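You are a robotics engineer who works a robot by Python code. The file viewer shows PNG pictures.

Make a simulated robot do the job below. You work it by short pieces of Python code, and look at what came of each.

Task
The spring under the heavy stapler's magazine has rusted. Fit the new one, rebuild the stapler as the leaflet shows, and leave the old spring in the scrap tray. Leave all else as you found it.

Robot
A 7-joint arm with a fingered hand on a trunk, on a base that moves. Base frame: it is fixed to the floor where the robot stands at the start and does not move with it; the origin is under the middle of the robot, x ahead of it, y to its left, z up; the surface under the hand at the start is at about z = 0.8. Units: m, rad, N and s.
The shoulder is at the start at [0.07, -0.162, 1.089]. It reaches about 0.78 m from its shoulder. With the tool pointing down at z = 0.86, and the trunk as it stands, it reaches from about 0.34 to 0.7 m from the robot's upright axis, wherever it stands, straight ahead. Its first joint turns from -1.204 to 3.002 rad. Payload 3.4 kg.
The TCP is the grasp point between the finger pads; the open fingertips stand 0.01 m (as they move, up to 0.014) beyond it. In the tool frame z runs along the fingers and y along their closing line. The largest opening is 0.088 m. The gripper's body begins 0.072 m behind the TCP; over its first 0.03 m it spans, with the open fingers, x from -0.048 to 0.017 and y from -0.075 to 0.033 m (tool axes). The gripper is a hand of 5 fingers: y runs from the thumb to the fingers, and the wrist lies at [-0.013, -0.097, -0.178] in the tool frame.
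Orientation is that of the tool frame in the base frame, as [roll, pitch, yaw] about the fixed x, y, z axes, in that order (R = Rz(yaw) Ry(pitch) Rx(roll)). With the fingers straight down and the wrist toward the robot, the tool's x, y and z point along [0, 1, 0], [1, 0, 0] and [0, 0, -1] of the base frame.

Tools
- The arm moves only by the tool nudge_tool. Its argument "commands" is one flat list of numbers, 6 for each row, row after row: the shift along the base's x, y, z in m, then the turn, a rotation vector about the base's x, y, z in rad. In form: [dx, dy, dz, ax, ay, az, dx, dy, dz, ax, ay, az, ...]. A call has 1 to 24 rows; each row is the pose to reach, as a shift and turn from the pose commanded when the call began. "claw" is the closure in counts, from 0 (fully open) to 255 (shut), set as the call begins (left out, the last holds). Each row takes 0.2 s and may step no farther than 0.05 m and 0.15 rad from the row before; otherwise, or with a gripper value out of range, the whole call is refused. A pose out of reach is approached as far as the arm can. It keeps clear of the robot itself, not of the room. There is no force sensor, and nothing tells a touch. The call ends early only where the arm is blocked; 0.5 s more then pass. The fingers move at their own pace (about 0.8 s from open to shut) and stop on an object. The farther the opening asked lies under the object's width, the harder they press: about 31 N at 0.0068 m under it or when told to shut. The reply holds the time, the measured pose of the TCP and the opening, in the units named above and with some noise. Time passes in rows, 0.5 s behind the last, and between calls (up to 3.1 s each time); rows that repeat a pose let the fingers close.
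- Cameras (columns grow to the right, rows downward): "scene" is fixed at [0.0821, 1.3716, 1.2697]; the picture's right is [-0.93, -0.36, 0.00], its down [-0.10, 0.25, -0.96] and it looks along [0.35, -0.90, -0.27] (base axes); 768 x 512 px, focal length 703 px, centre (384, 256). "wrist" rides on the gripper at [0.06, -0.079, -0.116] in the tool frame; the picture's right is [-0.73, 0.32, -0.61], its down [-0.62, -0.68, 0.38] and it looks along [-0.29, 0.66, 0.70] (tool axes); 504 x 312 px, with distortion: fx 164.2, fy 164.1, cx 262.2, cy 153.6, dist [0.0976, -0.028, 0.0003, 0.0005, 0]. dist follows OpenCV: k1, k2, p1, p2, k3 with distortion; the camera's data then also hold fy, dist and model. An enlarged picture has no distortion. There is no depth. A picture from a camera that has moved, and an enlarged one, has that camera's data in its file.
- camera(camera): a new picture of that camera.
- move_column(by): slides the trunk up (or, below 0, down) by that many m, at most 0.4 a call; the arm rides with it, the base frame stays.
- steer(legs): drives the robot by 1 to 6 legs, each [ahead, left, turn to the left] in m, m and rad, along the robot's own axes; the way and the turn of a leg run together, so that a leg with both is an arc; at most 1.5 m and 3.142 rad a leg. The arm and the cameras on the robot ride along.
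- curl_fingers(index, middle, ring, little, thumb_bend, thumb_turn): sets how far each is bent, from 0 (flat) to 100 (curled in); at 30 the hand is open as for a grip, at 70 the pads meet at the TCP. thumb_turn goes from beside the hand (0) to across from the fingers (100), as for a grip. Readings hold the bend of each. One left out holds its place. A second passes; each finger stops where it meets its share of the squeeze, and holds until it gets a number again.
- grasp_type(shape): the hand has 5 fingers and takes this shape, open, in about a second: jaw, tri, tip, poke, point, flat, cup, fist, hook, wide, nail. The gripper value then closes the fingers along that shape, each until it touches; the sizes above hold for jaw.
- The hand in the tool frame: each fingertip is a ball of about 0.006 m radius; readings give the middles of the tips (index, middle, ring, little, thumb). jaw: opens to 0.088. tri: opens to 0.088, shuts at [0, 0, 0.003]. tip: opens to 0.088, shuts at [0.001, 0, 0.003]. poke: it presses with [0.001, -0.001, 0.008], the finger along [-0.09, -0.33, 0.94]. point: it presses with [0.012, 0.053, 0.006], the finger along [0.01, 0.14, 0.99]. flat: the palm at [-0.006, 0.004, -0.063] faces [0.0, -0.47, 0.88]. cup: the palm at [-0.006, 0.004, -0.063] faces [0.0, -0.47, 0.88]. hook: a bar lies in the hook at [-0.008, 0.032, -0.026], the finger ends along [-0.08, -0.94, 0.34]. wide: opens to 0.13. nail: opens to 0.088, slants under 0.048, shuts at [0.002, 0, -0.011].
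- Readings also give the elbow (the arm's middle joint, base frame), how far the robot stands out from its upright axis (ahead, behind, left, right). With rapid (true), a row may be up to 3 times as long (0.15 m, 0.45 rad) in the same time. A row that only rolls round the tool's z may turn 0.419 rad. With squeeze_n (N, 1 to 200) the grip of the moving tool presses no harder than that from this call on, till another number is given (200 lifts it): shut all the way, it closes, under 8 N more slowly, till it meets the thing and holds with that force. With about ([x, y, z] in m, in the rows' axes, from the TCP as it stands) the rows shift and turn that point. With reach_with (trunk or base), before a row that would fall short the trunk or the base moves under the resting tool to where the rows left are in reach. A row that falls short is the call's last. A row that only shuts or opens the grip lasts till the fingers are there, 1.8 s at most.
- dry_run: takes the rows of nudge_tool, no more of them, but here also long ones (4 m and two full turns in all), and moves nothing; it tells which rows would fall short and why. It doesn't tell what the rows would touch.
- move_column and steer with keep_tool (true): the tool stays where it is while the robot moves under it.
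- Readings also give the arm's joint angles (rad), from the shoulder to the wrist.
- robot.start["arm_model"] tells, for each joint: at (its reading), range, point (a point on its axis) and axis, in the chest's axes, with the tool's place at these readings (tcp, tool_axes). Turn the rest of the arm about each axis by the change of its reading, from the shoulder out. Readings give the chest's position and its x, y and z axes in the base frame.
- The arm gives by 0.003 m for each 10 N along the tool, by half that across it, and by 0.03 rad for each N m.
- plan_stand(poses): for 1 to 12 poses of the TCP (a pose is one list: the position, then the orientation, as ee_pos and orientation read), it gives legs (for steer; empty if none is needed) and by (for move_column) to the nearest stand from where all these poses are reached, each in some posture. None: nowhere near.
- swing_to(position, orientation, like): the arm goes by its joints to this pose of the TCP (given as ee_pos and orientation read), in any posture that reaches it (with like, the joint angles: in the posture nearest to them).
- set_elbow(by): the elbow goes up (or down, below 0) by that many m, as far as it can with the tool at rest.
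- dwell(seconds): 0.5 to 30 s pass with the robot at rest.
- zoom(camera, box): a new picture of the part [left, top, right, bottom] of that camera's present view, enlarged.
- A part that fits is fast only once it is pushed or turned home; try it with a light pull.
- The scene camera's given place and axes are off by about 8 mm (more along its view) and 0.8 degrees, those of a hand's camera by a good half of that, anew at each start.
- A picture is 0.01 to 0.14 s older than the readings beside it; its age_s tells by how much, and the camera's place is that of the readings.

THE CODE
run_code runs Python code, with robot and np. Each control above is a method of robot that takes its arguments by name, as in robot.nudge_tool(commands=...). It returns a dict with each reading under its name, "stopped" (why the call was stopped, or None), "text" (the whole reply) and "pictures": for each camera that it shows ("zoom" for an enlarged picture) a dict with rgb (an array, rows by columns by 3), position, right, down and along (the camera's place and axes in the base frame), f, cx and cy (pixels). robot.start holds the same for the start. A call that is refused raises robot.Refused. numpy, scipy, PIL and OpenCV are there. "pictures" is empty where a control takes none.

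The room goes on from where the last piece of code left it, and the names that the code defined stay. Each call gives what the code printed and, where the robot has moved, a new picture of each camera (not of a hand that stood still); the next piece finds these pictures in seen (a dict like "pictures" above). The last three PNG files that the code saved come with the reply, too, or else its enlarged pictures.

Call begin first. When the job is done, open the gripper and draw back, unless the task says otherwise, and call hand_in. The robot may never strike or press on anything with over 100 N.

Request:
begin()

```text
The code runs in /workdir/runs/start0.
time_s: 0.0
ee_pos: [0.5481, -0.362, 1.0246]
orientation: [-3.141, 0.001, 1.571]
grip_width: 0.0879
shape: jaw
bend: [30.0, 30.0, 30.0, 30.0, 30.0, 97.0]
fingertips: [[0.0055, 0.0489, 0.0023], [-0.0095, 0.0499, 0.0027], [-0.0228, 0.0497, 0.0001], [-0.0366, 0.0486, -0.0153], [0.0, -0.0499, 0.0005]]
joint angles: [1.492, 1.145, -1.051, 1.548, 1.292, -1.412, 0.347]
elbow: [0.2203, -0.4335, 1.0877]
trunk travel left (down, up): [-0.575, 0.365]
robot x, y, heading: [-0.0027, 0.0009, -0.002]
stands out: [0.612, 0.261, 0.261, 0.501]
chest position: [0.0023, -0.0025, 1.0888]
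chest axes: [[1.0, 0.0, -0.0007], [0.0, 1.0, 0.0023], [0.0007, -0.0023, 1.0]]
at 0 s; pictures: scene, wrist
```

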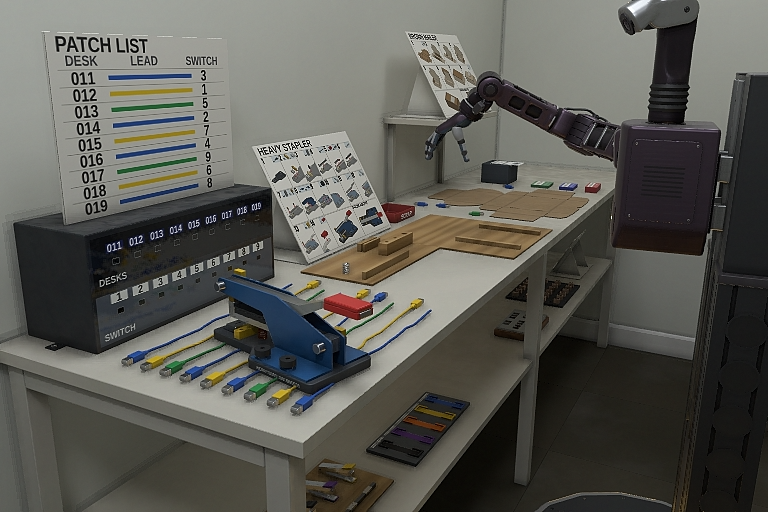

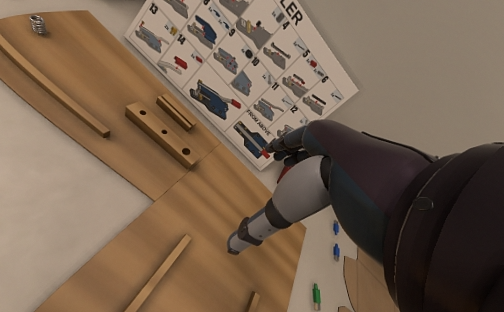

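```python
from PIL import Image
import os
print(os.getcwd())
print(robot.start.keys())
print(robot.start['arm_model'])
def save(p,name):
    Image.fromarray(p['rgb']).save(name)
r=robot.zoom(camera='scene',box=[240,120,410,270]); save(r['pictures']['zoom'],'z1.png')
print({k:v for k,v in r['pictures']['zoom'].items() if k!='rgb'}, r['pictures']['zoom']['rgb'].shape)
r=robot.zoom(camera='scene',box=[200,260,400,400]); save(r['pictures']['zoom'],'z2.png')
r=robot.zoom(camera='scene',box=[290,190,560,300]); save(r['pictures']['zoom'],'z3.png')
```

```text
/workdir/runs/start0
dict_keys(['stopped', 'text', 'time_s', 'ee_pos', 'orientation', 'grip_width', 'shape', 'bend', 'fingertips', 'joint angles', 'elbow', 'trunk travel left (down, up)', 'robot x, y, heading', 'stands out', 'chest position', 'chest axes', 'pictures', 'arm_model'])
{'at': [1.49156, 1.14511, -1.05016, 1.54793, 1.29207, -1.41249, 0.34784], 'range': [[-1.15192, 2.96706], [-0.40143, 2.56563], [-2.56563, 2.56563], [0.03491, 2.51327], [-2.86234, 2.86234], [-1.41372, 1.41372], [-3.00197, 3.00197]], 'point': [[0.0693, -0.0927, 0.0003], [0.0693, -0.1592, 0.0004], [0.1074, -0.2436, -0.0024], [0.22, -0.4304, 0.0034], [0.301, -0.4283, 0.0383], [0.4494, -0.3683, 0.1151], [0.4826, -0.3684, 0.0712]], 'axis': [[0.0, -1.0, 0.0023], [-0.0785, -0.0022, -0.9969], [0.4116, -0.9108, -0.0304], [-0.3836, -0.2034, 0.9008], [0.8359, 0.3383, 0.4323], [0.272, -0.9393, 0.2091], [0.6026, -0.0032, -0.7981]], 'slides': [False, False, False, False, False, False, False], 'tcp': [0.5465, -0.3564, -0.0627], 'tool_axes': [[0.0001, 1.0, -0.004], [1.0, -0.0001, 0.001], [0.001, -0.004, -1.0]]}
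{'position': array([0.0821, 1.3716, 1.2697]), 'right': array([-0.9332, -0.3592,  0.    ]), 'down': array([-0.096 ,  0.2494, -0.9636]), 'along': array([ 0.3462, -0.8993, -0.2672]), 'f': 2400.8, 'cx': 585.4, 'cy': 464.2, 'age_s': 0.047} (512, 768, 3)
at 0 s; pictures: z1.png, z2.png, z3.png
```

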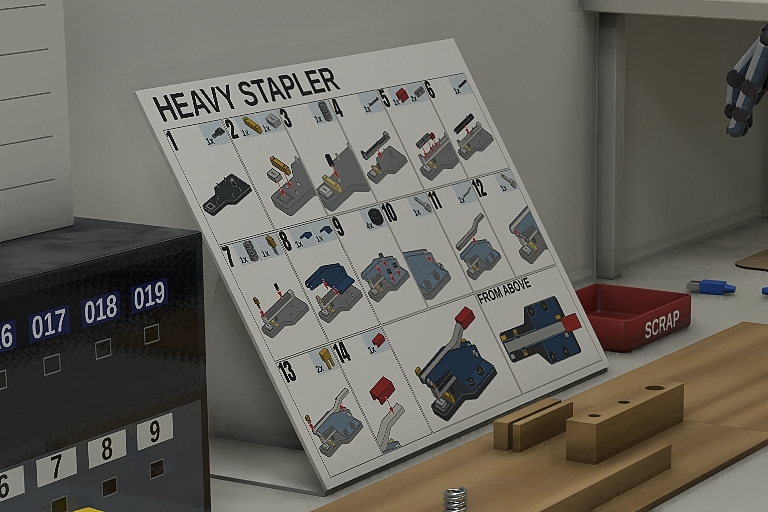

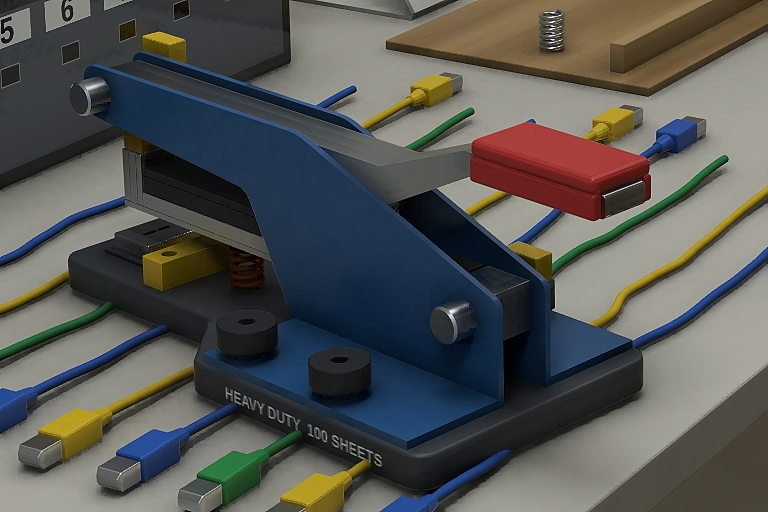

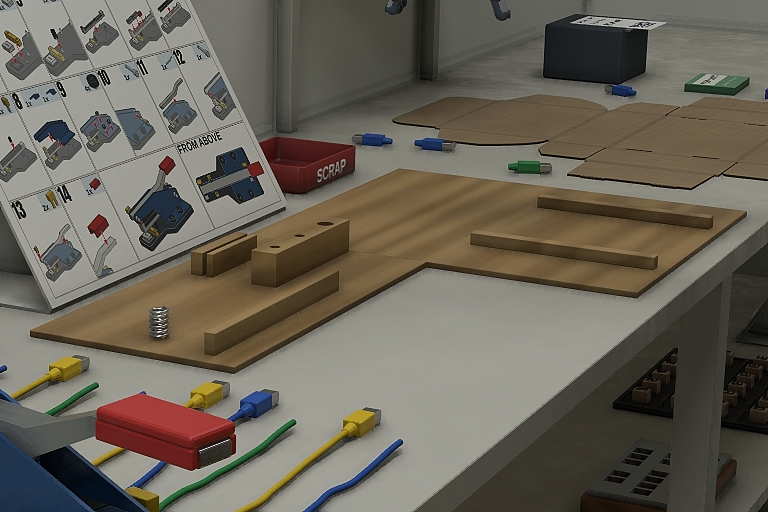

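```python
r=robot.zoom(camera='scene',box=[255,135,385,222]); save(r['pictures']['zoom'],'z1.png')
r=robot.zoom(camera='scene',box=[270,180,400,267]); save(r['pictures']['zoom'],'z2.png')
r=robot.zoom(camera='wrist',box=[120,0,360,175]); save(r['pictures']['zoom'],'z3.png')
print({k:v for k,v in r['pictures']['zoom'].items() if k!='rgb'}, r['pictures']['zoom']['rgb'].shape)
print({k:v for k,v in robot.start['pictures']['wrist'].items() if k!='rgb'})
```

```text
{'position': array([ 0.4693, -0.3022,  1.1392]), 'right': array([ 0.3237, -0.727 ,  0.6055]), 'down': array([-0.6813, -0.6232, -0.3842]), 'along': array([ 0.6566, -0.2882, -0.697 ]), 'f': 308.5, 'cx': 289.7, 'cy': 272.4, 'age_s': 0.016} (313, 504, 3)
{'position': array([ 0.4693, -0.3022,  1.1392]), 'right': array([ 0.3237, -0.727 ,  0.6055]), 'down': array([-0.6813, -0.6232, -0.3842]), 'along': array([ 0.6566, -0.2882, -0.697 ]), 'f': 164.2, 'cx': 262.2, 'cy': 153.6, 'fy': 164.1, 'dist': array([ 0.0976, -0.028 ,  0.0003,  0.0005,  0.    ]), 'model': 'radial', 'age_s': 0.016}
at 0 s; pictures: z1.png, z2.png, z3.png
```

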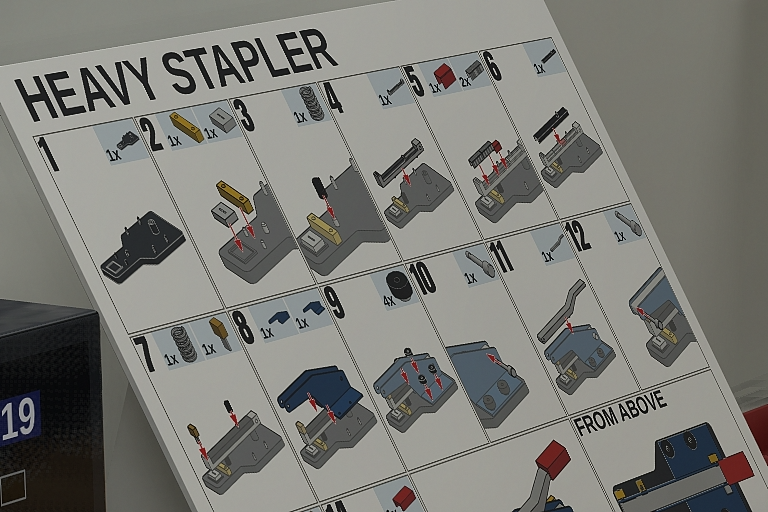

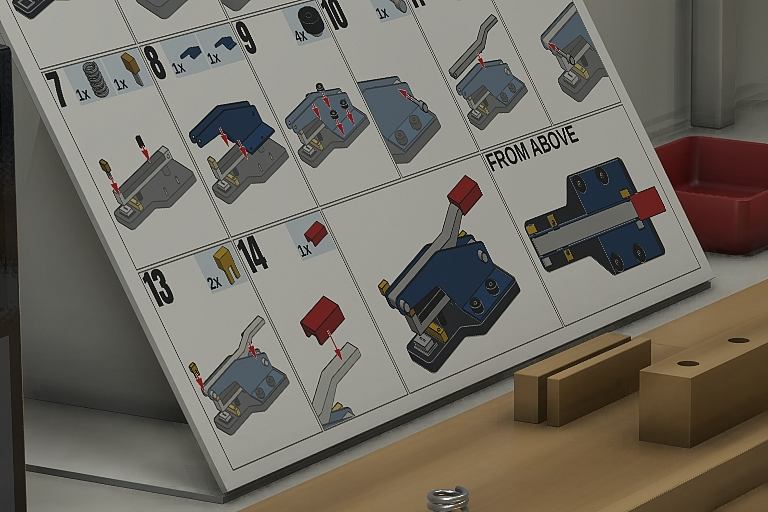

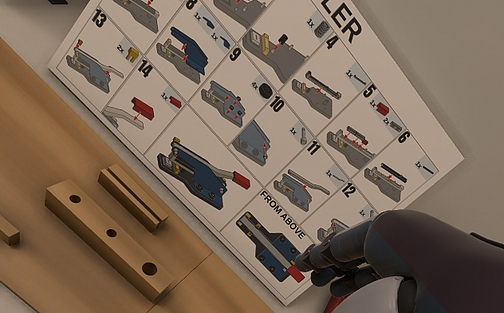

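```python
import cv2
def zoom(cam,box,name=None,scale=1):
    r=robot.zoom(camera=cam,box=[float(b) for b in box]); p=r['pictures']['zoom']
    if name:
        im=p['rgb']
        if scale!=1: im=cv2.resize(im,None,fx=scale,fy=scale,interpolation=cv2.INTER_CUBIC)
        Image.fromarray(im).save(name)
    return p
zoom('scene',[262,146,328,190],'z1.png',1.5)
zoom('scene',[305,138,371,182],'z2.png',1.5)
zoom('scene',[275,180,341,224],'z3.png',1.5)
```

```text
at 0 s; pictures: z1.png, z2.png, z3.png
```

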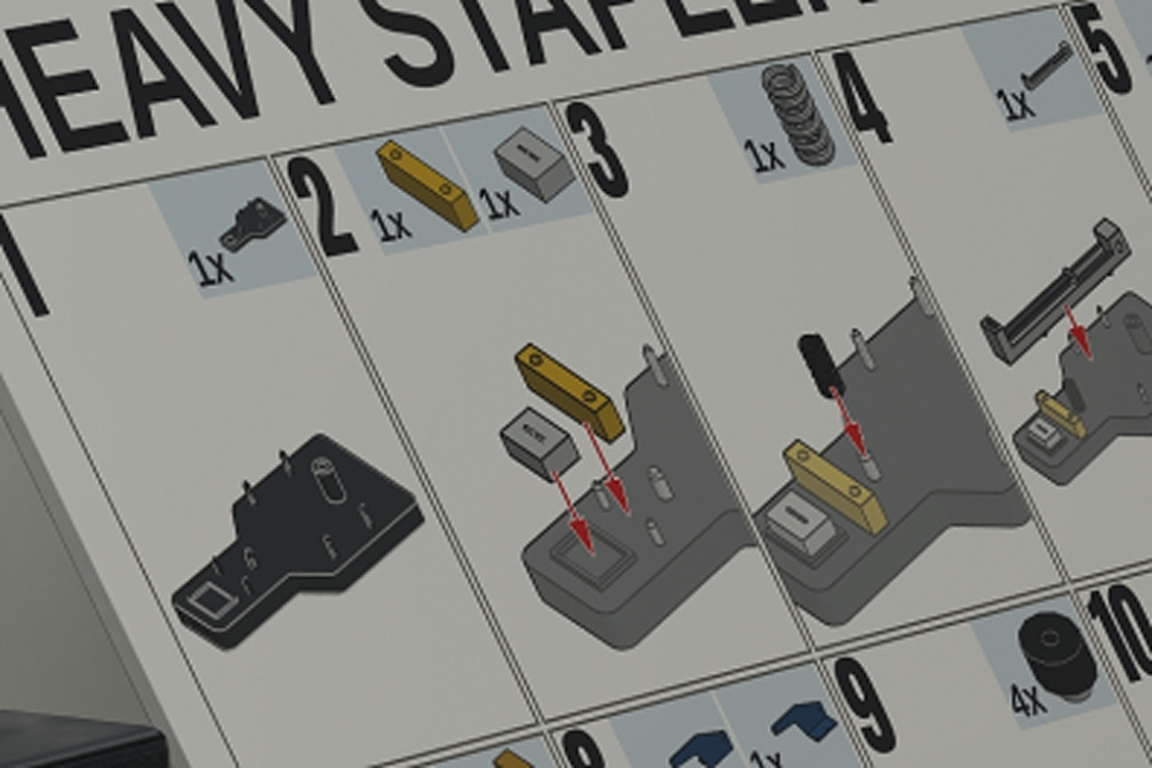

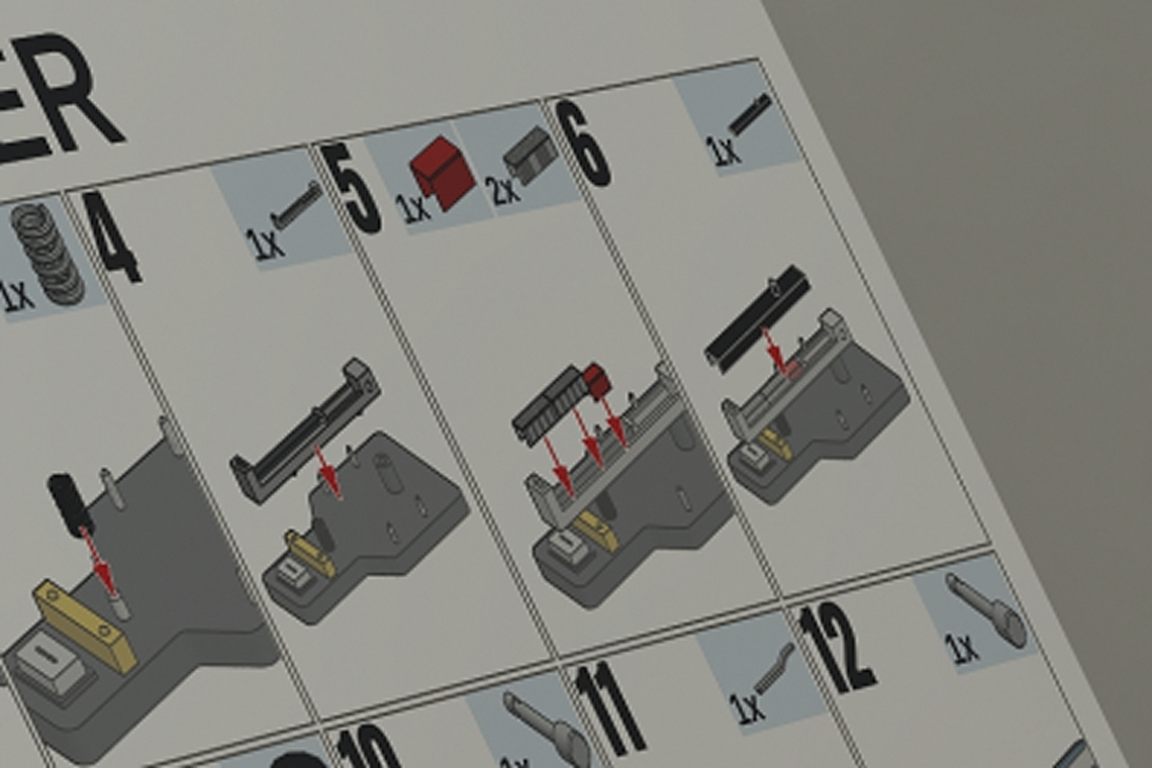

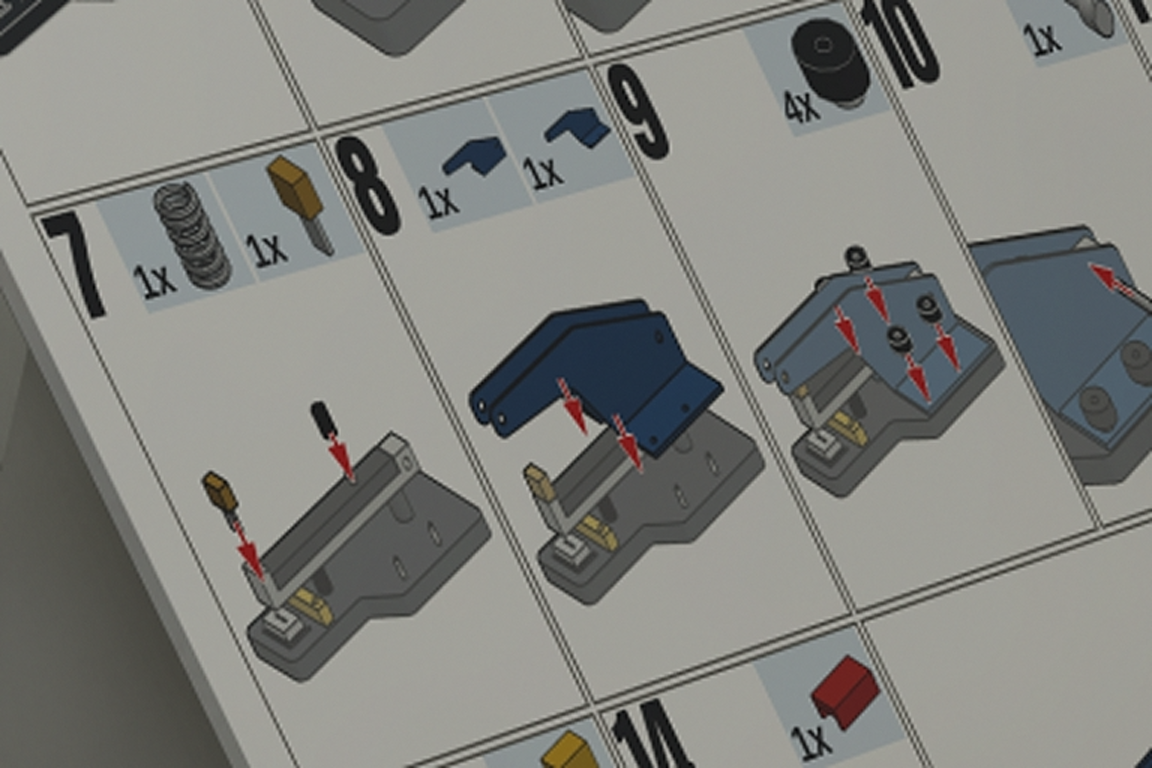

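```python
zoom('scene',[320,165,386,209],'z1.png',1.5)
zoom('scene',[285,212,351,256],'z2.png',1.5)
zoom('scene',[326,200,392,244],'z3.png',1.5)
```

```text
at 0 s; pictures: z1.png, z2.png, z3.png
```

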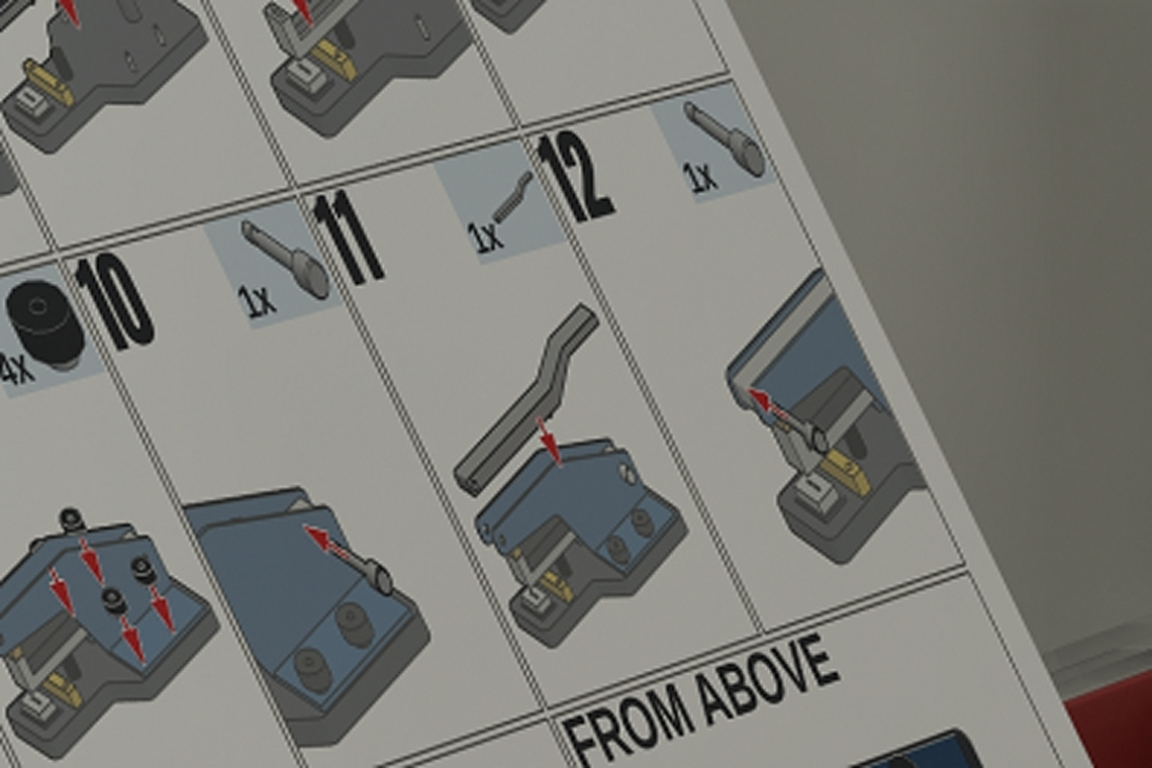

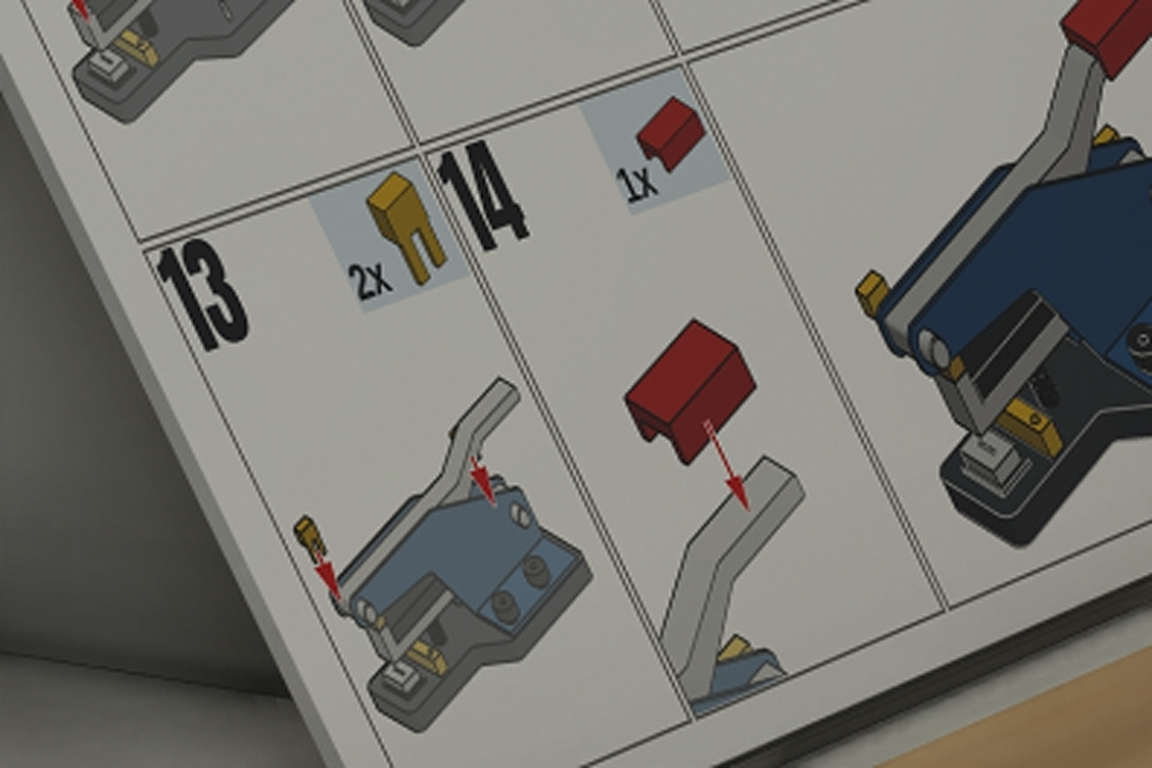

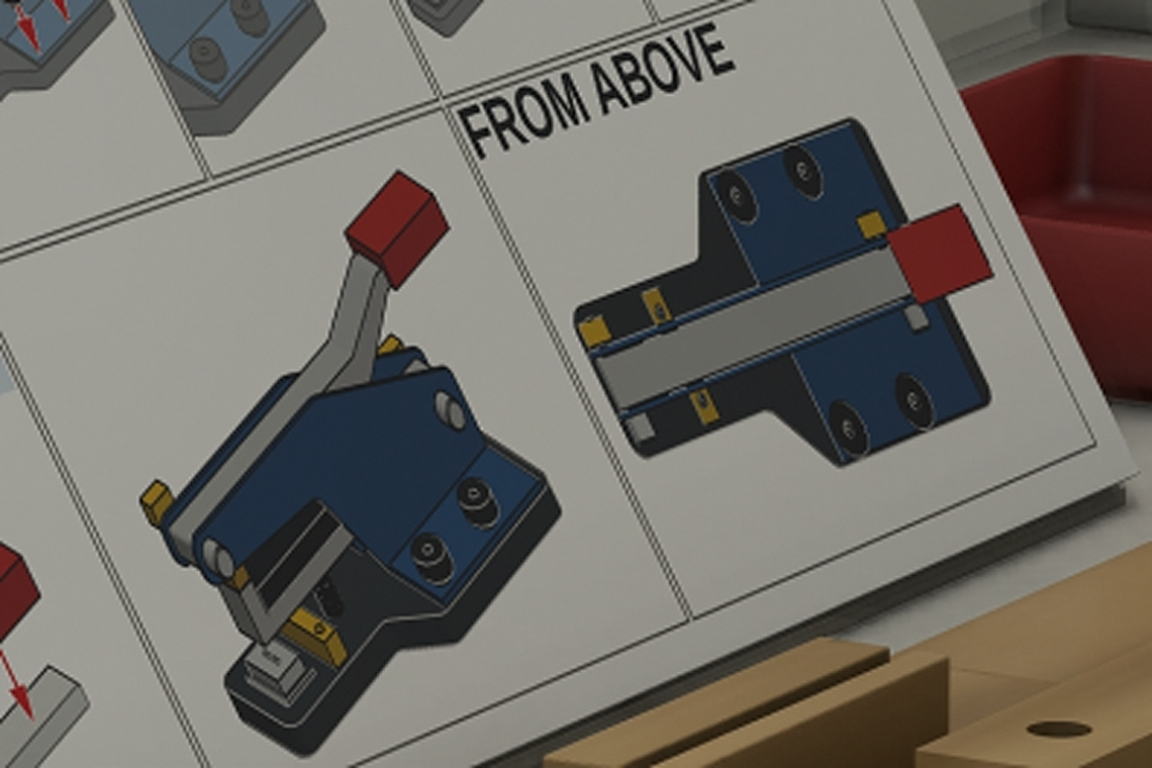

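```python
zoom('scene',[208,262,308,329],'z1.png',1.5)
zoom('scene',[280,310,380,377],'z2.png',1.5)
zoom('scene',[208,300,308,367],'z3.png',1.5)
```

```text
at 0 s; pictures: z1.png, z2.png, z3.png
```

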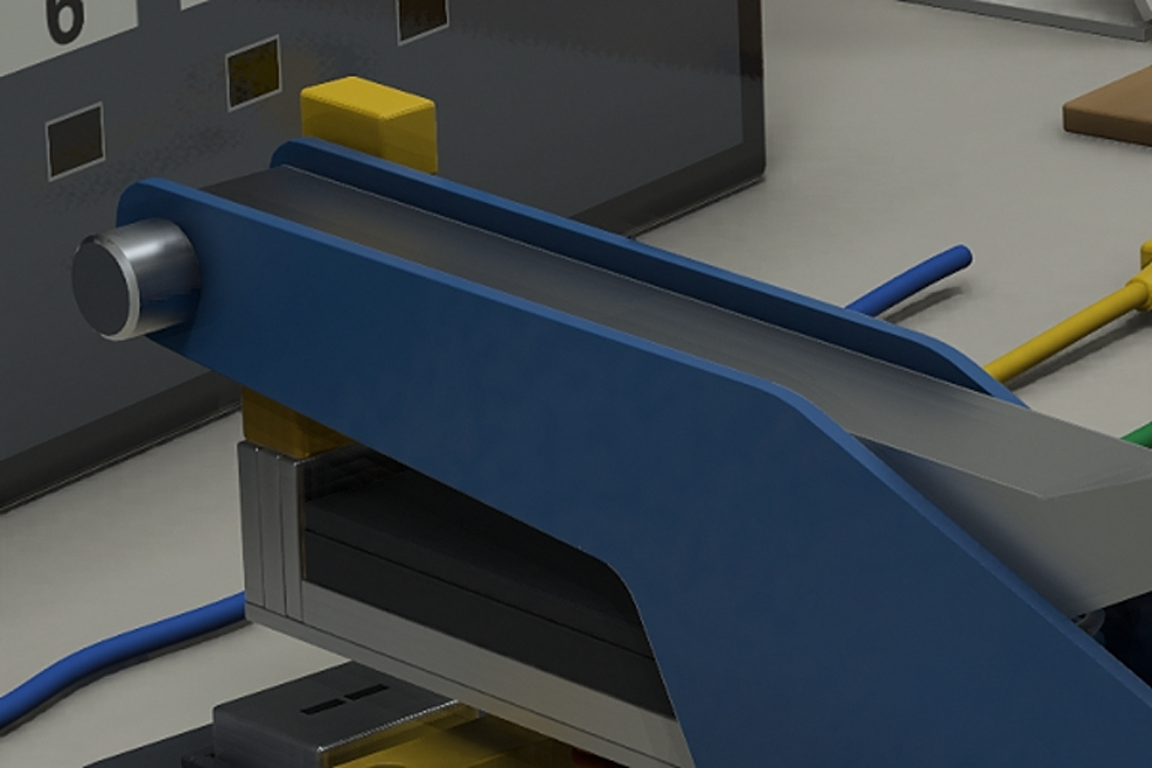

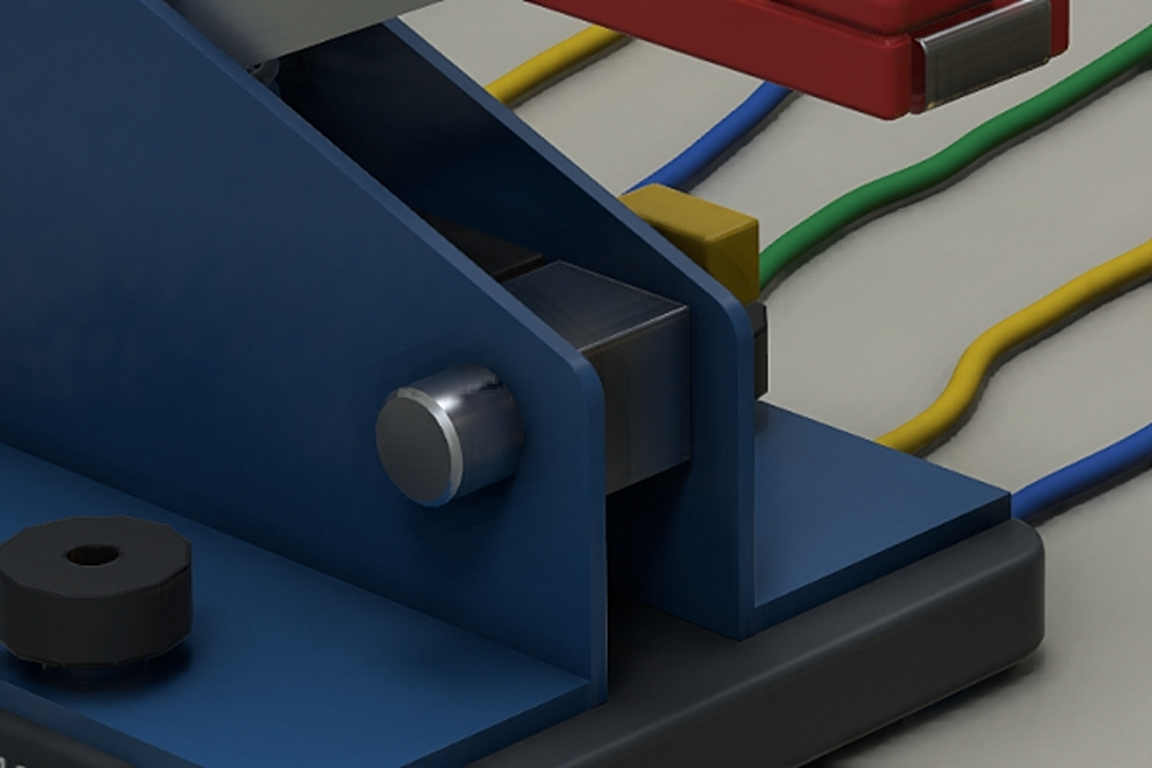

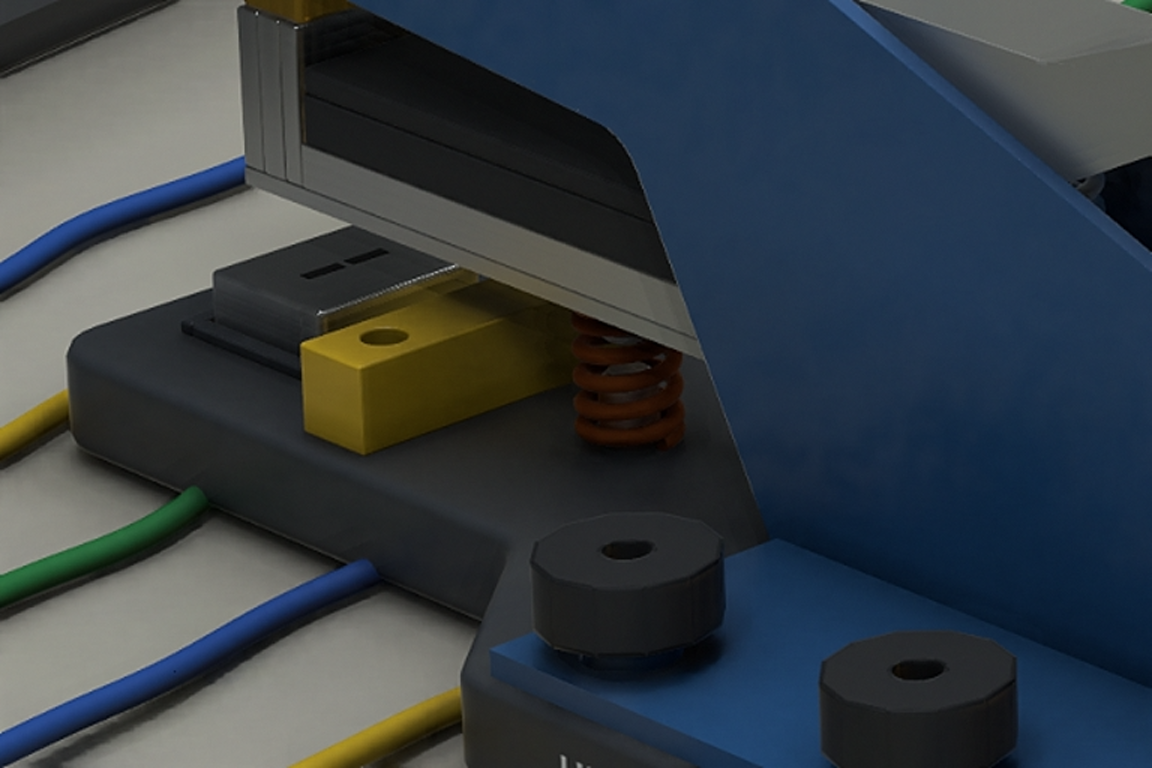

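```python
np.set_printoptions(precision=4,suppress=True,linewidth=150)
from scipy.spatial.transform import Rotation as Rot
def ray(p,u,v):
    if 'dist' in p and p.get('dist') is not None:
        K=np.array([[p['f'],0,p['cx']],[0,p.get('fy',p['f']),p['cy']],[0,0,1]])
        x,y=cv2.undistortPoints(np.array([[[u,v]]],float),K,np.array(p['dist'],float))[0,0]
    else:
        x=(u-p['cx'])/p['f']; y=(v-p['cy'])/p['f']
    d=np.array(p['along'])+x*np.array(p['right'])+y*np.array(p['down'])
    return np.array(p['position']),d/np.linalg.norm(d)
def hit(p,u,v,z=0.8,ax=2):
    o,d=ray(p,u,v); return o+d*(z-o[ax])/d[ax]
def proj(p,X):
    X=np.atleast_2d(np.array(X,float))-np.array(p['position'])
    c=np.stack([X@p['right'],X@p['down'],X@p['along']],1)
    x=c[:,0]/c[:,2]; y=c[:,1]/c[:,2]
    if 'dist' in p and p.get('dist') is not None:
        k1,k2,p1,p2,k3=p['dist']; r2=x*x+y*y; s=1+k1*r2+k2*r2*r2+k3*r2**3
        x,y=x*s+2*p1*x*y+p2*(r2+2*x*x), y*s+p1*(r2+2*y*y)+2*p2*x*y
    return np.stack([p['cx']+p['f']*x,p['cy']+p.get('fy',p['f'])*y],1)
def tri(obs):
    A=np.zeros((3,3));b=np.zeros(3);rs=[ray(*o) for o in obs]
    for o,d in rs:
        M=np.eye(3)-np.outer(d,d);A+=M;b+=M@o
    X=np.linalg.solve(A,b)
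    return X,[float(np.linalg.norm(np.cross(X-o,d))) for o,d in rs]
S=robot.start['pictures']['scene']; W0=robot.start['pictures']['wrist']
for n,(u,v) in dict(base_rear_left=(309,394),base_rear_right=(370,369),base_front_left=(214,339),spring=(346,275),board1=(301,272),board2=(374,285),board3=(441,249),board4=(516,259),board5=(552,230),board6=(431,215),tray=(398,222),tablecorner=(304,444),tableedge=(544,245),switch1=(100,353),switch2=(274,279),leaf1=(312,264),leaf2=(390,228)).items():
    print(n,hit(S,u,v))
print(tri([(S,346,275),(W0,41,32)]))
print(tri([(S,301,272),(W0,41,32)]))
```

```text
base_rear_left [0.5216 0.5356 0.8   ]
base_rear_right [0.4709 0.4232 0.8   ]
base_front_left [0.7732 0.406  0.8   ]
spring [ 0.7133 -0.027   0.8   ]
board1 [ 0.8199 -0.0113  0.8   ]
board2 [0.6261 0.0189 0.8   ]
board3 [ 0.5772 -0.3257  0.8   ]
board4 [ 0.3776 -0.3002  0.8   ]
board5 [ 0.3394 -0.6451  0.8   ]
board6 [ 0.7263 -0.7158  0.8   ]
tray [ 0.7895 -0.5839  0.8   ]
tablecorner [0.464  0.6629 0.8   ]
tableedge [ 0.3344 -0.4632  0.8   ]
switch1 [0.9153 0.5265 0.8   ]
switch2 [0.851  0.0587 0.8   ]
leaf1 [ 0.8261 -0.0801  0.8   ]
leaf2 [ 0.7842 -0.5009  0.8   ]
(array([0.6885, 0.0029, 0.8027]), [0.013257241243320698, 0.013257241243320688])
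(array([0.7429, 0.046 , 0.7891]), [0.054092252494459196, 0.05409225249445895])
at 0 s; pictures: none, as the robot has not moved
```

```python
import time
last=robot.start
def RM(o): return Rot.from_euler('xyz',o).as_matrix()
def EU(R): return Rot.from_matrix(R).as_euler('xyz')
def Rz(a): return Rot.from_rotvec([0,0,a]).as_matrix()
def Rv(v): return Rot.from_rotvec(v).as_matrix()
R0=np.array([[0,1,0],[1,0,0],[0,0,-1.]])
r=robot.grasp_type(shape='tip'); print(r['text'])
zoom('scene',[410,60,560,180],'z1.png')
r=robot.nudge_tool(commands=[0]*6,claw=200); print(r['text']); print(r['pictures'].keys())
zoom('scene',[410,90,530,170],'z2.png')
```

```text
time_s: 0.9
ee_pos: [0.5484, -0.3621, 1.0249]
orientation: [-3.139, 0.0, 1.571]
grip_width: 0.086
shape: tip
bend: [31.0, 90.0, 92.0, 93.0, 33.0, 97.0]
fingertips: [[0.001, 0.0477, 0.0016], [-0.0079, -0.0027, -0.0353], [-0.0208, -0.007, -0.0428], [-0.0306, -0.007, -0.0466], [0.0, -0.0499, 0.0005]]
joint angles: [1.492, 1.143, -1.049, 1.545, 1.293, -1.414, 0.346]
elbow: [0.2203, -0.4335, 1.0877]
trunk travel left (down, up): [-0.575, 0.365]
robot x, y, heading: [-0.0027, 0.0009, -0.002]
stands out: [0.604, 0.261, 0.261, 0.501]
chest position: [0.0023, -0.0025, 1.0888]
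chest axes: [[1.0, 0.0, -0.0007], [0.0, 1.0, 0.0023], [0.0007, -0.0023, 1.0]]
time_s: 3.3
ee_pos: [0.5471, -0.3595, 1.0246]
orientation: [-3.141, 0.0, 1.571]
grip_width: 0.0197
shape: tip
bend: [62.0, 93.0, 95.0, 96.0, 61.0, 100.0]
fingertips: [[0.0004, 0.015, 0.0027], [-0.0083, -0.003, -0.0388], [-0.0212, -0.006, -0.0456], [-0.0307, -0.0065, -0.0523], [0.0004, -0.016, 0.0019]]
joint angles: [1.492, 1.147, -1.049, 1.555, 1.293, -1.415, 0.353]
elbow: [0.2198, -0.4326, 1.0938]
joints allow a turn about the tool's z of: [1.222, -0.873]
trunk travel left (down, up): [-0.575, 0.365]
robot x, y, heading: [-0.0027, 0.0009, -0.002]
stands out: [0.584, 0.261, 0.261, 0.502]
chest position: [0.0023, -0.0025, 1.0888]
chest axes: [[1.0, 0.0, -0.0006], [0.0, 1.0, 0.0022], [0.0006, -0.0022, 1.0]]
dict_keys([])
at 3 s; pictures: scene, wrist, z1.png, z2.png
```

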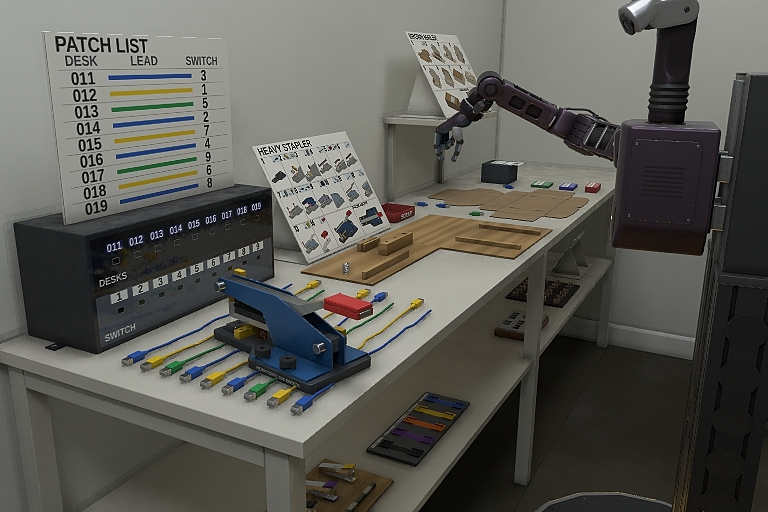

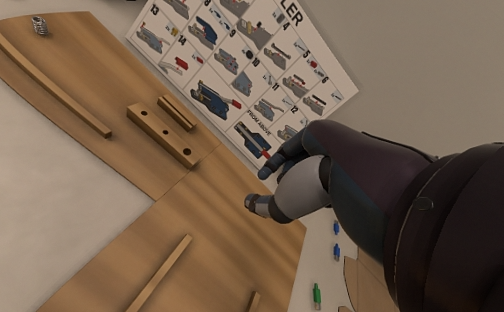

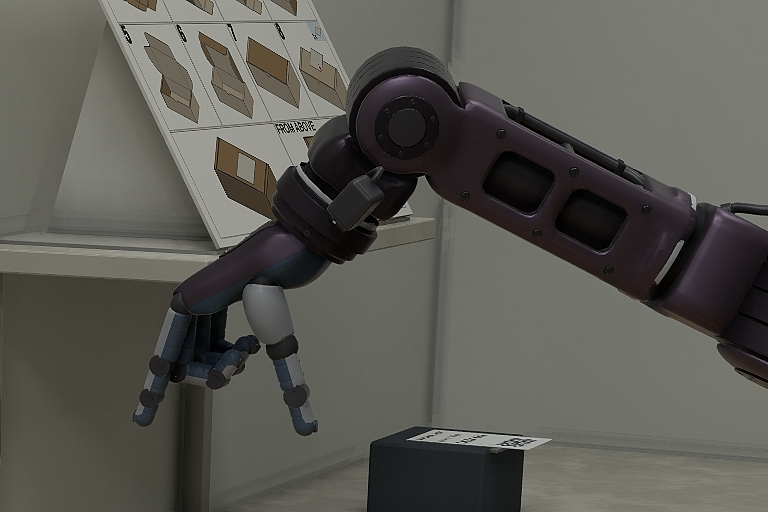

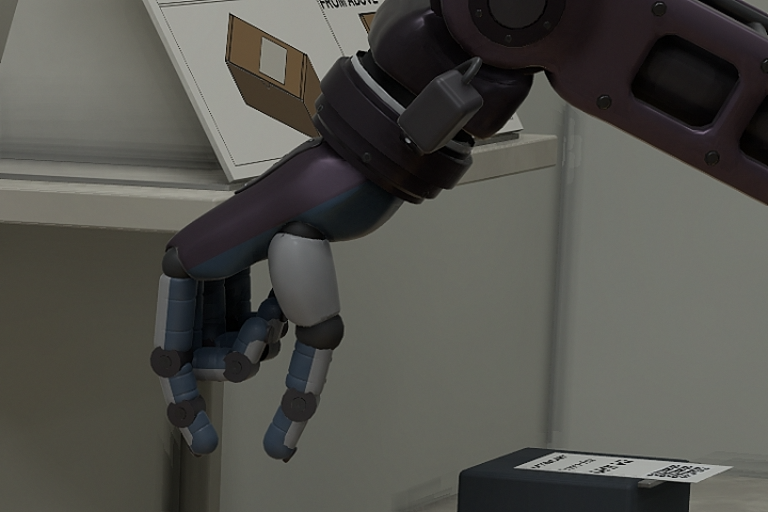

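```python
L=[]
for i in range(8):
    r=robot.dwell(seconds=0.5); L.append(list(r['ee_pos'])+list(r['orientation'])+[r['grip_width']]+list(r['robot x, y, heading']))
L=np.array(L);print(L)
r=robot.camera(camera='wrist'); print(r.keys()); print({k:v for k,v in r['pictures']['wrist'].items() if k!='rgb'}); print(r['text'])
r=robot.zoom(camera='wrist',box=[200,130,330,230]); print(r.keys()); print({k:v for k,v in r['pictures']['zoom'].items() if k!='rgb'}); 
print(type(r['ee_pos']) if 'ee_pos' in r else None)
```

```text
[[ 0.5473 -0.3598  1.0244 -3.139   0.      1.571   0.0197 -0.0027  0.0009 -0.002 ]
 [ 0.5475 -0.3598  1.0247 -3.139   0.      1.571   0.0197 -0.0027  0.0009 -0.002 ]
 [ 0.5475 -0.3598  1.0247 -3.139   0.      1.571   0.0197 -0.0027  0.0009 -0.002 ]
 [ 0.5475 -0.3598  1.0247 -3.139   0.      1.571   0.0197 -0.0027  0.0009 -0.002 ]
 [ 0.5475 -0.3598  1.0247 -3.139   0.      1.571   0.0197 -0.0027  0.0009 -0.002 ]
 [ 0.5475 -0.3598  1.0247 -3.139   0.      1.571   0.0197 -0.0027  0.0009 -0.002 ]
 [ 0.5475 -0.3598  1.0247 -3.139   0.      1.571   0.0197 -0.0027  0.0009 -0.002 ]
 [ 0.5475 -0.3598  1.0247 -3.139   0.      1.571   0.0197 -0.0027  0.0009 -0.002 ]]
dict_keys(['stopped', 'text', 'taken', 'pictures'])
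{'position': array([ 0.468 , -0.2998,  1.1401]), 'right': array([ 0.3239, -0.7269,  0.6055]), 'down': array([-0.681 , -0.6235, -0.384 ]), 'along': array([ 0.6567, -0.288 , -0.697 ]), 'f': 164.2, 'cx': 262.2, 'cy': 153.6, 'fy': 164.1, 'dist': array([ 0.0976, -0.028 ,  0.0003,  0.0005,  0.    ]), 'model': 'radial', 'age_s': 0.023}
taken
dict_keys(['stopped', 'text', '3.17 times; it has an f, cx and cy of its own', 'pictures'])
{'position': array([ 0.468 , -0.2998,  1.1401]), 'right': array([ 0.3239, -0.7269,  0.6055]), 'down': array([-0.681 , -0.6235, -0.384 ]), 'along': array([ 0.6567, -0.288 , -0.697 ]), 'f': 521.1, 'cx': 243.5, 'cy': 74.5, 'age_s': 0.023}
None
at 7 s; pictures: scene, wrist, 031_zoom.png
```

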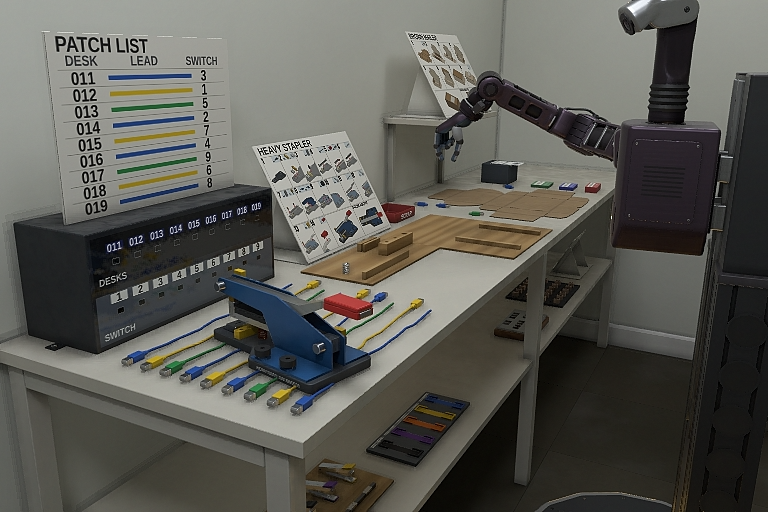

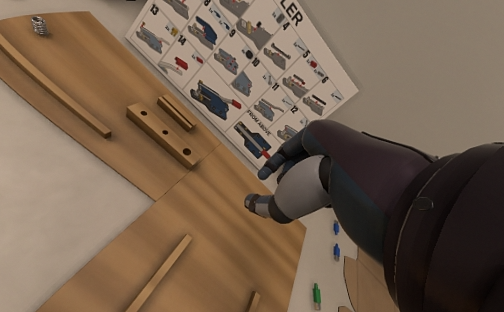

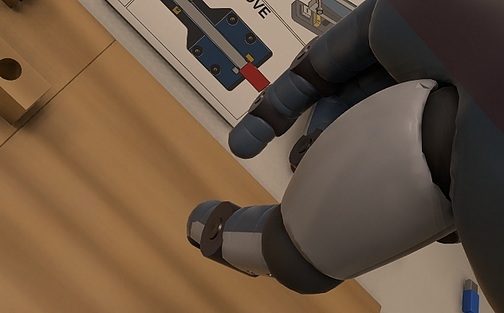

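```python
import pickle
class St: pass
st=St(); st.r=robot.dwell(seconds=0.5)
def upd(r):
    st.r=r; st.p=np.array(r['ee_pos'],float); st.R=RM(r['orientation']); st.q=np.array(r['joint angles']); st.w=r['grip_width']
    if r.get('stopped'): print('STOPPED:',r['stopped'])
    return r
upd(st.r)
def show():
    r=st.r; print('t',r['time_s'],'p',st.p,'rpy',r['orientation'],'w',r['grip_width'],'q',st.q,'base',r['robot x, y, heading'],'chest z',r['chest position'][2])
def nudge(dp=(0,0,0),rv=(0,0,0),step=0.03,rstep=0.1,hold=0,**kw):
    dp=np.array(dp,float); rv=np.array(rv,float)
    n=max(1,int(np.ceil(max(np.linalg.norm(dp)/step,np.linalg.norm(rv)/rstep)-1e-9)))
    done=0
    while done<n:
        m=min(24-hold,n-done); rows=[]
        for i in range(1,m+1): rows+=list(dp*i/n)+list(rv*i/n)
        if done+m==n: rows+=rows[-6:]*hold
        r=upd(robot.nudge_tool(commands=[float(x) for x in rows],**kw))
        done+=m
        if r.get('stopped'): break
    return r
def goto(p=None,R=None,step=0.03,rstep=0.1,it=1,tol=0.0004,**kw):
    p=st.p.copy() if p is None else np.array(p,float); R=st.R.copy() if R is None else R
    for k in range(it):
        dp=p-st.p; rv=Rot.from_matrix(R@st.R.T).as_rotvec()
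        if k>0 and np.linalg.norm(dp)<tol and np.linalg.norm(rv)<0.004: break
        r=nudge(dp,rv,step,rstep,**kw)
        if r.get('stopped'): break
    return st.r
def vcam(pos,target,f,w,h,up=(0,0,1)):
    a=np.array(target,float)-pos; a/=np.linalg.norm(a); r=np.cross(a,up); r/=np.linalg.norm(r); d=np.cross(a,r)
    return dict(position=np.array(pos),right=r,down=d,along=a,f=f,cx=(w-1)/2,cy=(h-1)/2,w=w,h=h)
def Kof(p): return np.array([[p['f'],0,p['cx']],[0,p['f'],p['cy']],[0,0,1]])
def Rof(p): return np.array([p['right'],p['down'],p['along']],float)
p1=zoom('wrist',[100,50,184,102]); print(p1['f'],p1['cx'],p1['cy'],p1['rgb'].shape)
p1=zoom('wrist',[220,128,304,180]); print(p1['f'],p1['cx'],p1['cy'],p1['rgb'].shape)
p1=zoom('wrist',[0,0,84,52]); print(p1['f'],p1['cx'],p1['cy'],p1['rgb'].shape)
p1=zoom('wrist',[0,0,504,312],'z1.png'); print(p1['f'],p1['cx'],p1['cy'],p1['rgb'].shape)
t=time.time()
for i in range(5): p1=zoom('scene',[100,100,228,185.333])
print(time.time()-t, p1['f'],p1['cx'],p1['cy'],p1['rgb'].shape)
```

```text
1012.8 951.8 611.2 (313, 504, 3)
989.1 253.2 153.6 (313, 504, 3)
864.4 1370.3 805.2 (313, 504, 3)
164.8 269.4 153.1 (313, 504, 3)
2.1999504566192627 4220.1 1704.0 936.1 (512, 768, 3)
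at 8 s; pictures: scene, wrist, z1.png
```

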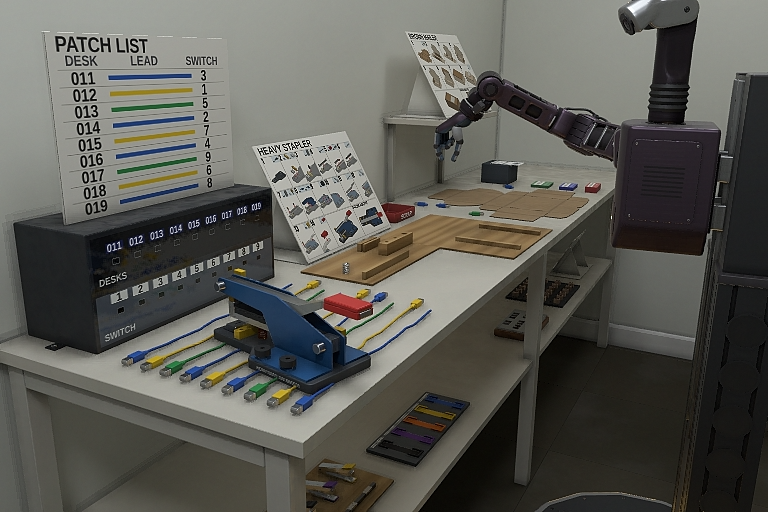

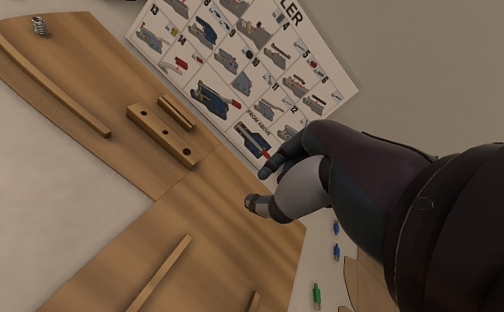

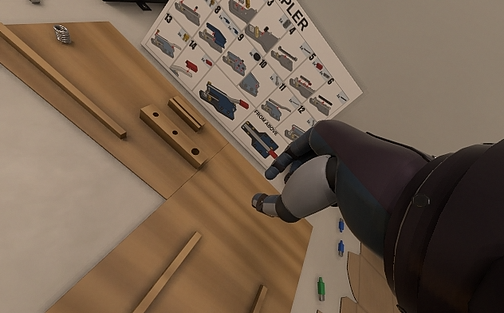

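```python
CAL={'wrist':np.zeros(6),'scene':np.zeros(6)}
SZ={'wrist':(504,312),'scene':(768,512)}
def corr(p,cam=None,cal=None):
    # corrected copy of a picture dict; 'nom' keeps the nominal pose of the physical camera
    cam=cam or p['cam']; c=CAL[cam] if cal is None else cal
    if 'nom' not in p:
        p=dict(p); p['nom']=(np.array(p['position'],float),ortho(Rof(p))); p['loc']=np.eye(3); p['cam']=cam
    o,Rn=p['nom']; Rc=Rv(c[:3])@Rn; q=dict(p); q['position']=o+Rn.T@c[3:6]
    Rr=p['loc']@Rc; q['right'],q['down'],q['along']=Rr
    return q
def ortho(M):
    u,s,vt=np.linalg.svd(M); return u@vt
VIEWS={}
def look(cam,target,span,name=None,w=1000,h=750,up=(0,0,1),maxt=30,zmax=6,savef=True):
    raw=corr(robot.camera(camera=cam)['pictures'][cam],cam)
    target=np.array(target,float); dist=np.linalg.norm(target-raw['position'])
    V=vcam(raw['position'],target,w*dist/span,w,h,up)
    gu,gv=np.meshgrid(np.linspace(0,w-1,41),np.linspace(0,h-1,31))
    d=np.stack([gu.ravel(),gv.ravel(),np.ones(gu.size)],1)@np.linalg.inv(Kof(V)).T@Rof(V)
    dc=d@Rof(raw).T; ok=(dc[:,2]>0)&(np.hypot(dc[:,0],dc[:,1])<1.9*dc[:,2])
    uv=proj(raw,raw['position']+d[ok]); Wd,Hd=SZ[cam]
    ok=(uv[:,0]>-3)&(uv[:,0]<Wd+3)&(uv[:,1]>-3)&(uv[:,1]<Hd+3); uv=uv[ok]
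    out=np.zeros((h,w,3),np.float32); wt=np.zeros((h,w),np.float32)
    if len(uv):
        z=float(np.clip(V['f']/raw['f'],1,zmax))
        lo=np.maximum(uv.min(0)-2,0); hi=np.minimum(uv.max(0)+2,[Wd,Hd])
        while True:
            tw,th=Wd/z,Hd/z
            nx=max(1,int(np.ceil((hi[0]-lo[0]-tw)/(tw*0.88)))+1); ny=max(1,int(np.ceil((hi[1]-lo[1]-th)/(th*0.88)))+1)
            xs=np.linspace(lo[0],hi[0]-tw,nx) if nx>1 else [(lo[0]+hi[0]-tw)/2]
            ys=np.linspace(lo[1],hi[1]-th,ny) if ny>1 else [(lo[1]+hi[1]-th)/2]
            T=[(np.clip(x,0,Wd-tw),np.clip(y,0,Hd-th)) for x in xs for y in ys]
            T=[(x,y) for x,y in T if ((uv[:,0]>x-1)&(uv[:,0]<x+tw+1)&(uv[:,1]>y-1)&(uv[:,1]<y+th+1)).any()]
            if len(T)<=maxt: break
            z*=0.9
        for x,y in T:
            p=corr(zoom(cam,[x,y,x+tw,y+th]),cam)
            pk=dict(p); pk['cx']=p['cx']-0.5; pk['cy']=p['cy']-0.5
            H=Kof(V)@Rof(V)@Rof(p).T@np.linalg.inv(Kof(pk))
            hh,ww=p['rgb'].shape[:2]
            m=np.minimum.outer(np.minimum(np.arange(hh),np.arange(hh)[::-1]),np.minimum(np.arange(ww),np.arange(ww)[::-1])).astype(np.float32)**2
            mi=cv2.warpPerspective(m,H,(w,h),flags=cv2.INTER_LINEAR)
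            out+=cv2.warpPerspective(p['rgb'].astype(np.float32),H,(w,h),flags=cv2.INTER_CUBIC,borderMode=cv2.BORDER_REPLICATE)*mi[...,None]; wt+=mi
    V['rgb']=np.clip(out/np.maximum(wt,1e-6)[...,None],0,255).astype(np.uint8); V['mask']=wt>0
    V['nom']=raw['nom']; V['cam']=cam; V['loc']=Rof(V)@Rof(raw).T; V['tool']=(st.p.copy(),st.R.copy()); V['tips']=np.array(st.r['fingertips'])
    if name:
        VIEWS[name]=V
        if savef: out_img(V['rgb'],name)
    return V
def out_img(im,name,gamma=0.75):
    Image.fromarray((255*(im/255.)**gamma).astype(np.uint8)).save(name+'.png')
t=time.time()
V=look('wrist',[0.68,-0.25,0.8],0.7,'b0',w=1300,h=900); print(time.time()-t)
```

```text
34.66454076766968
at 8 s; pictures: b0.png
```

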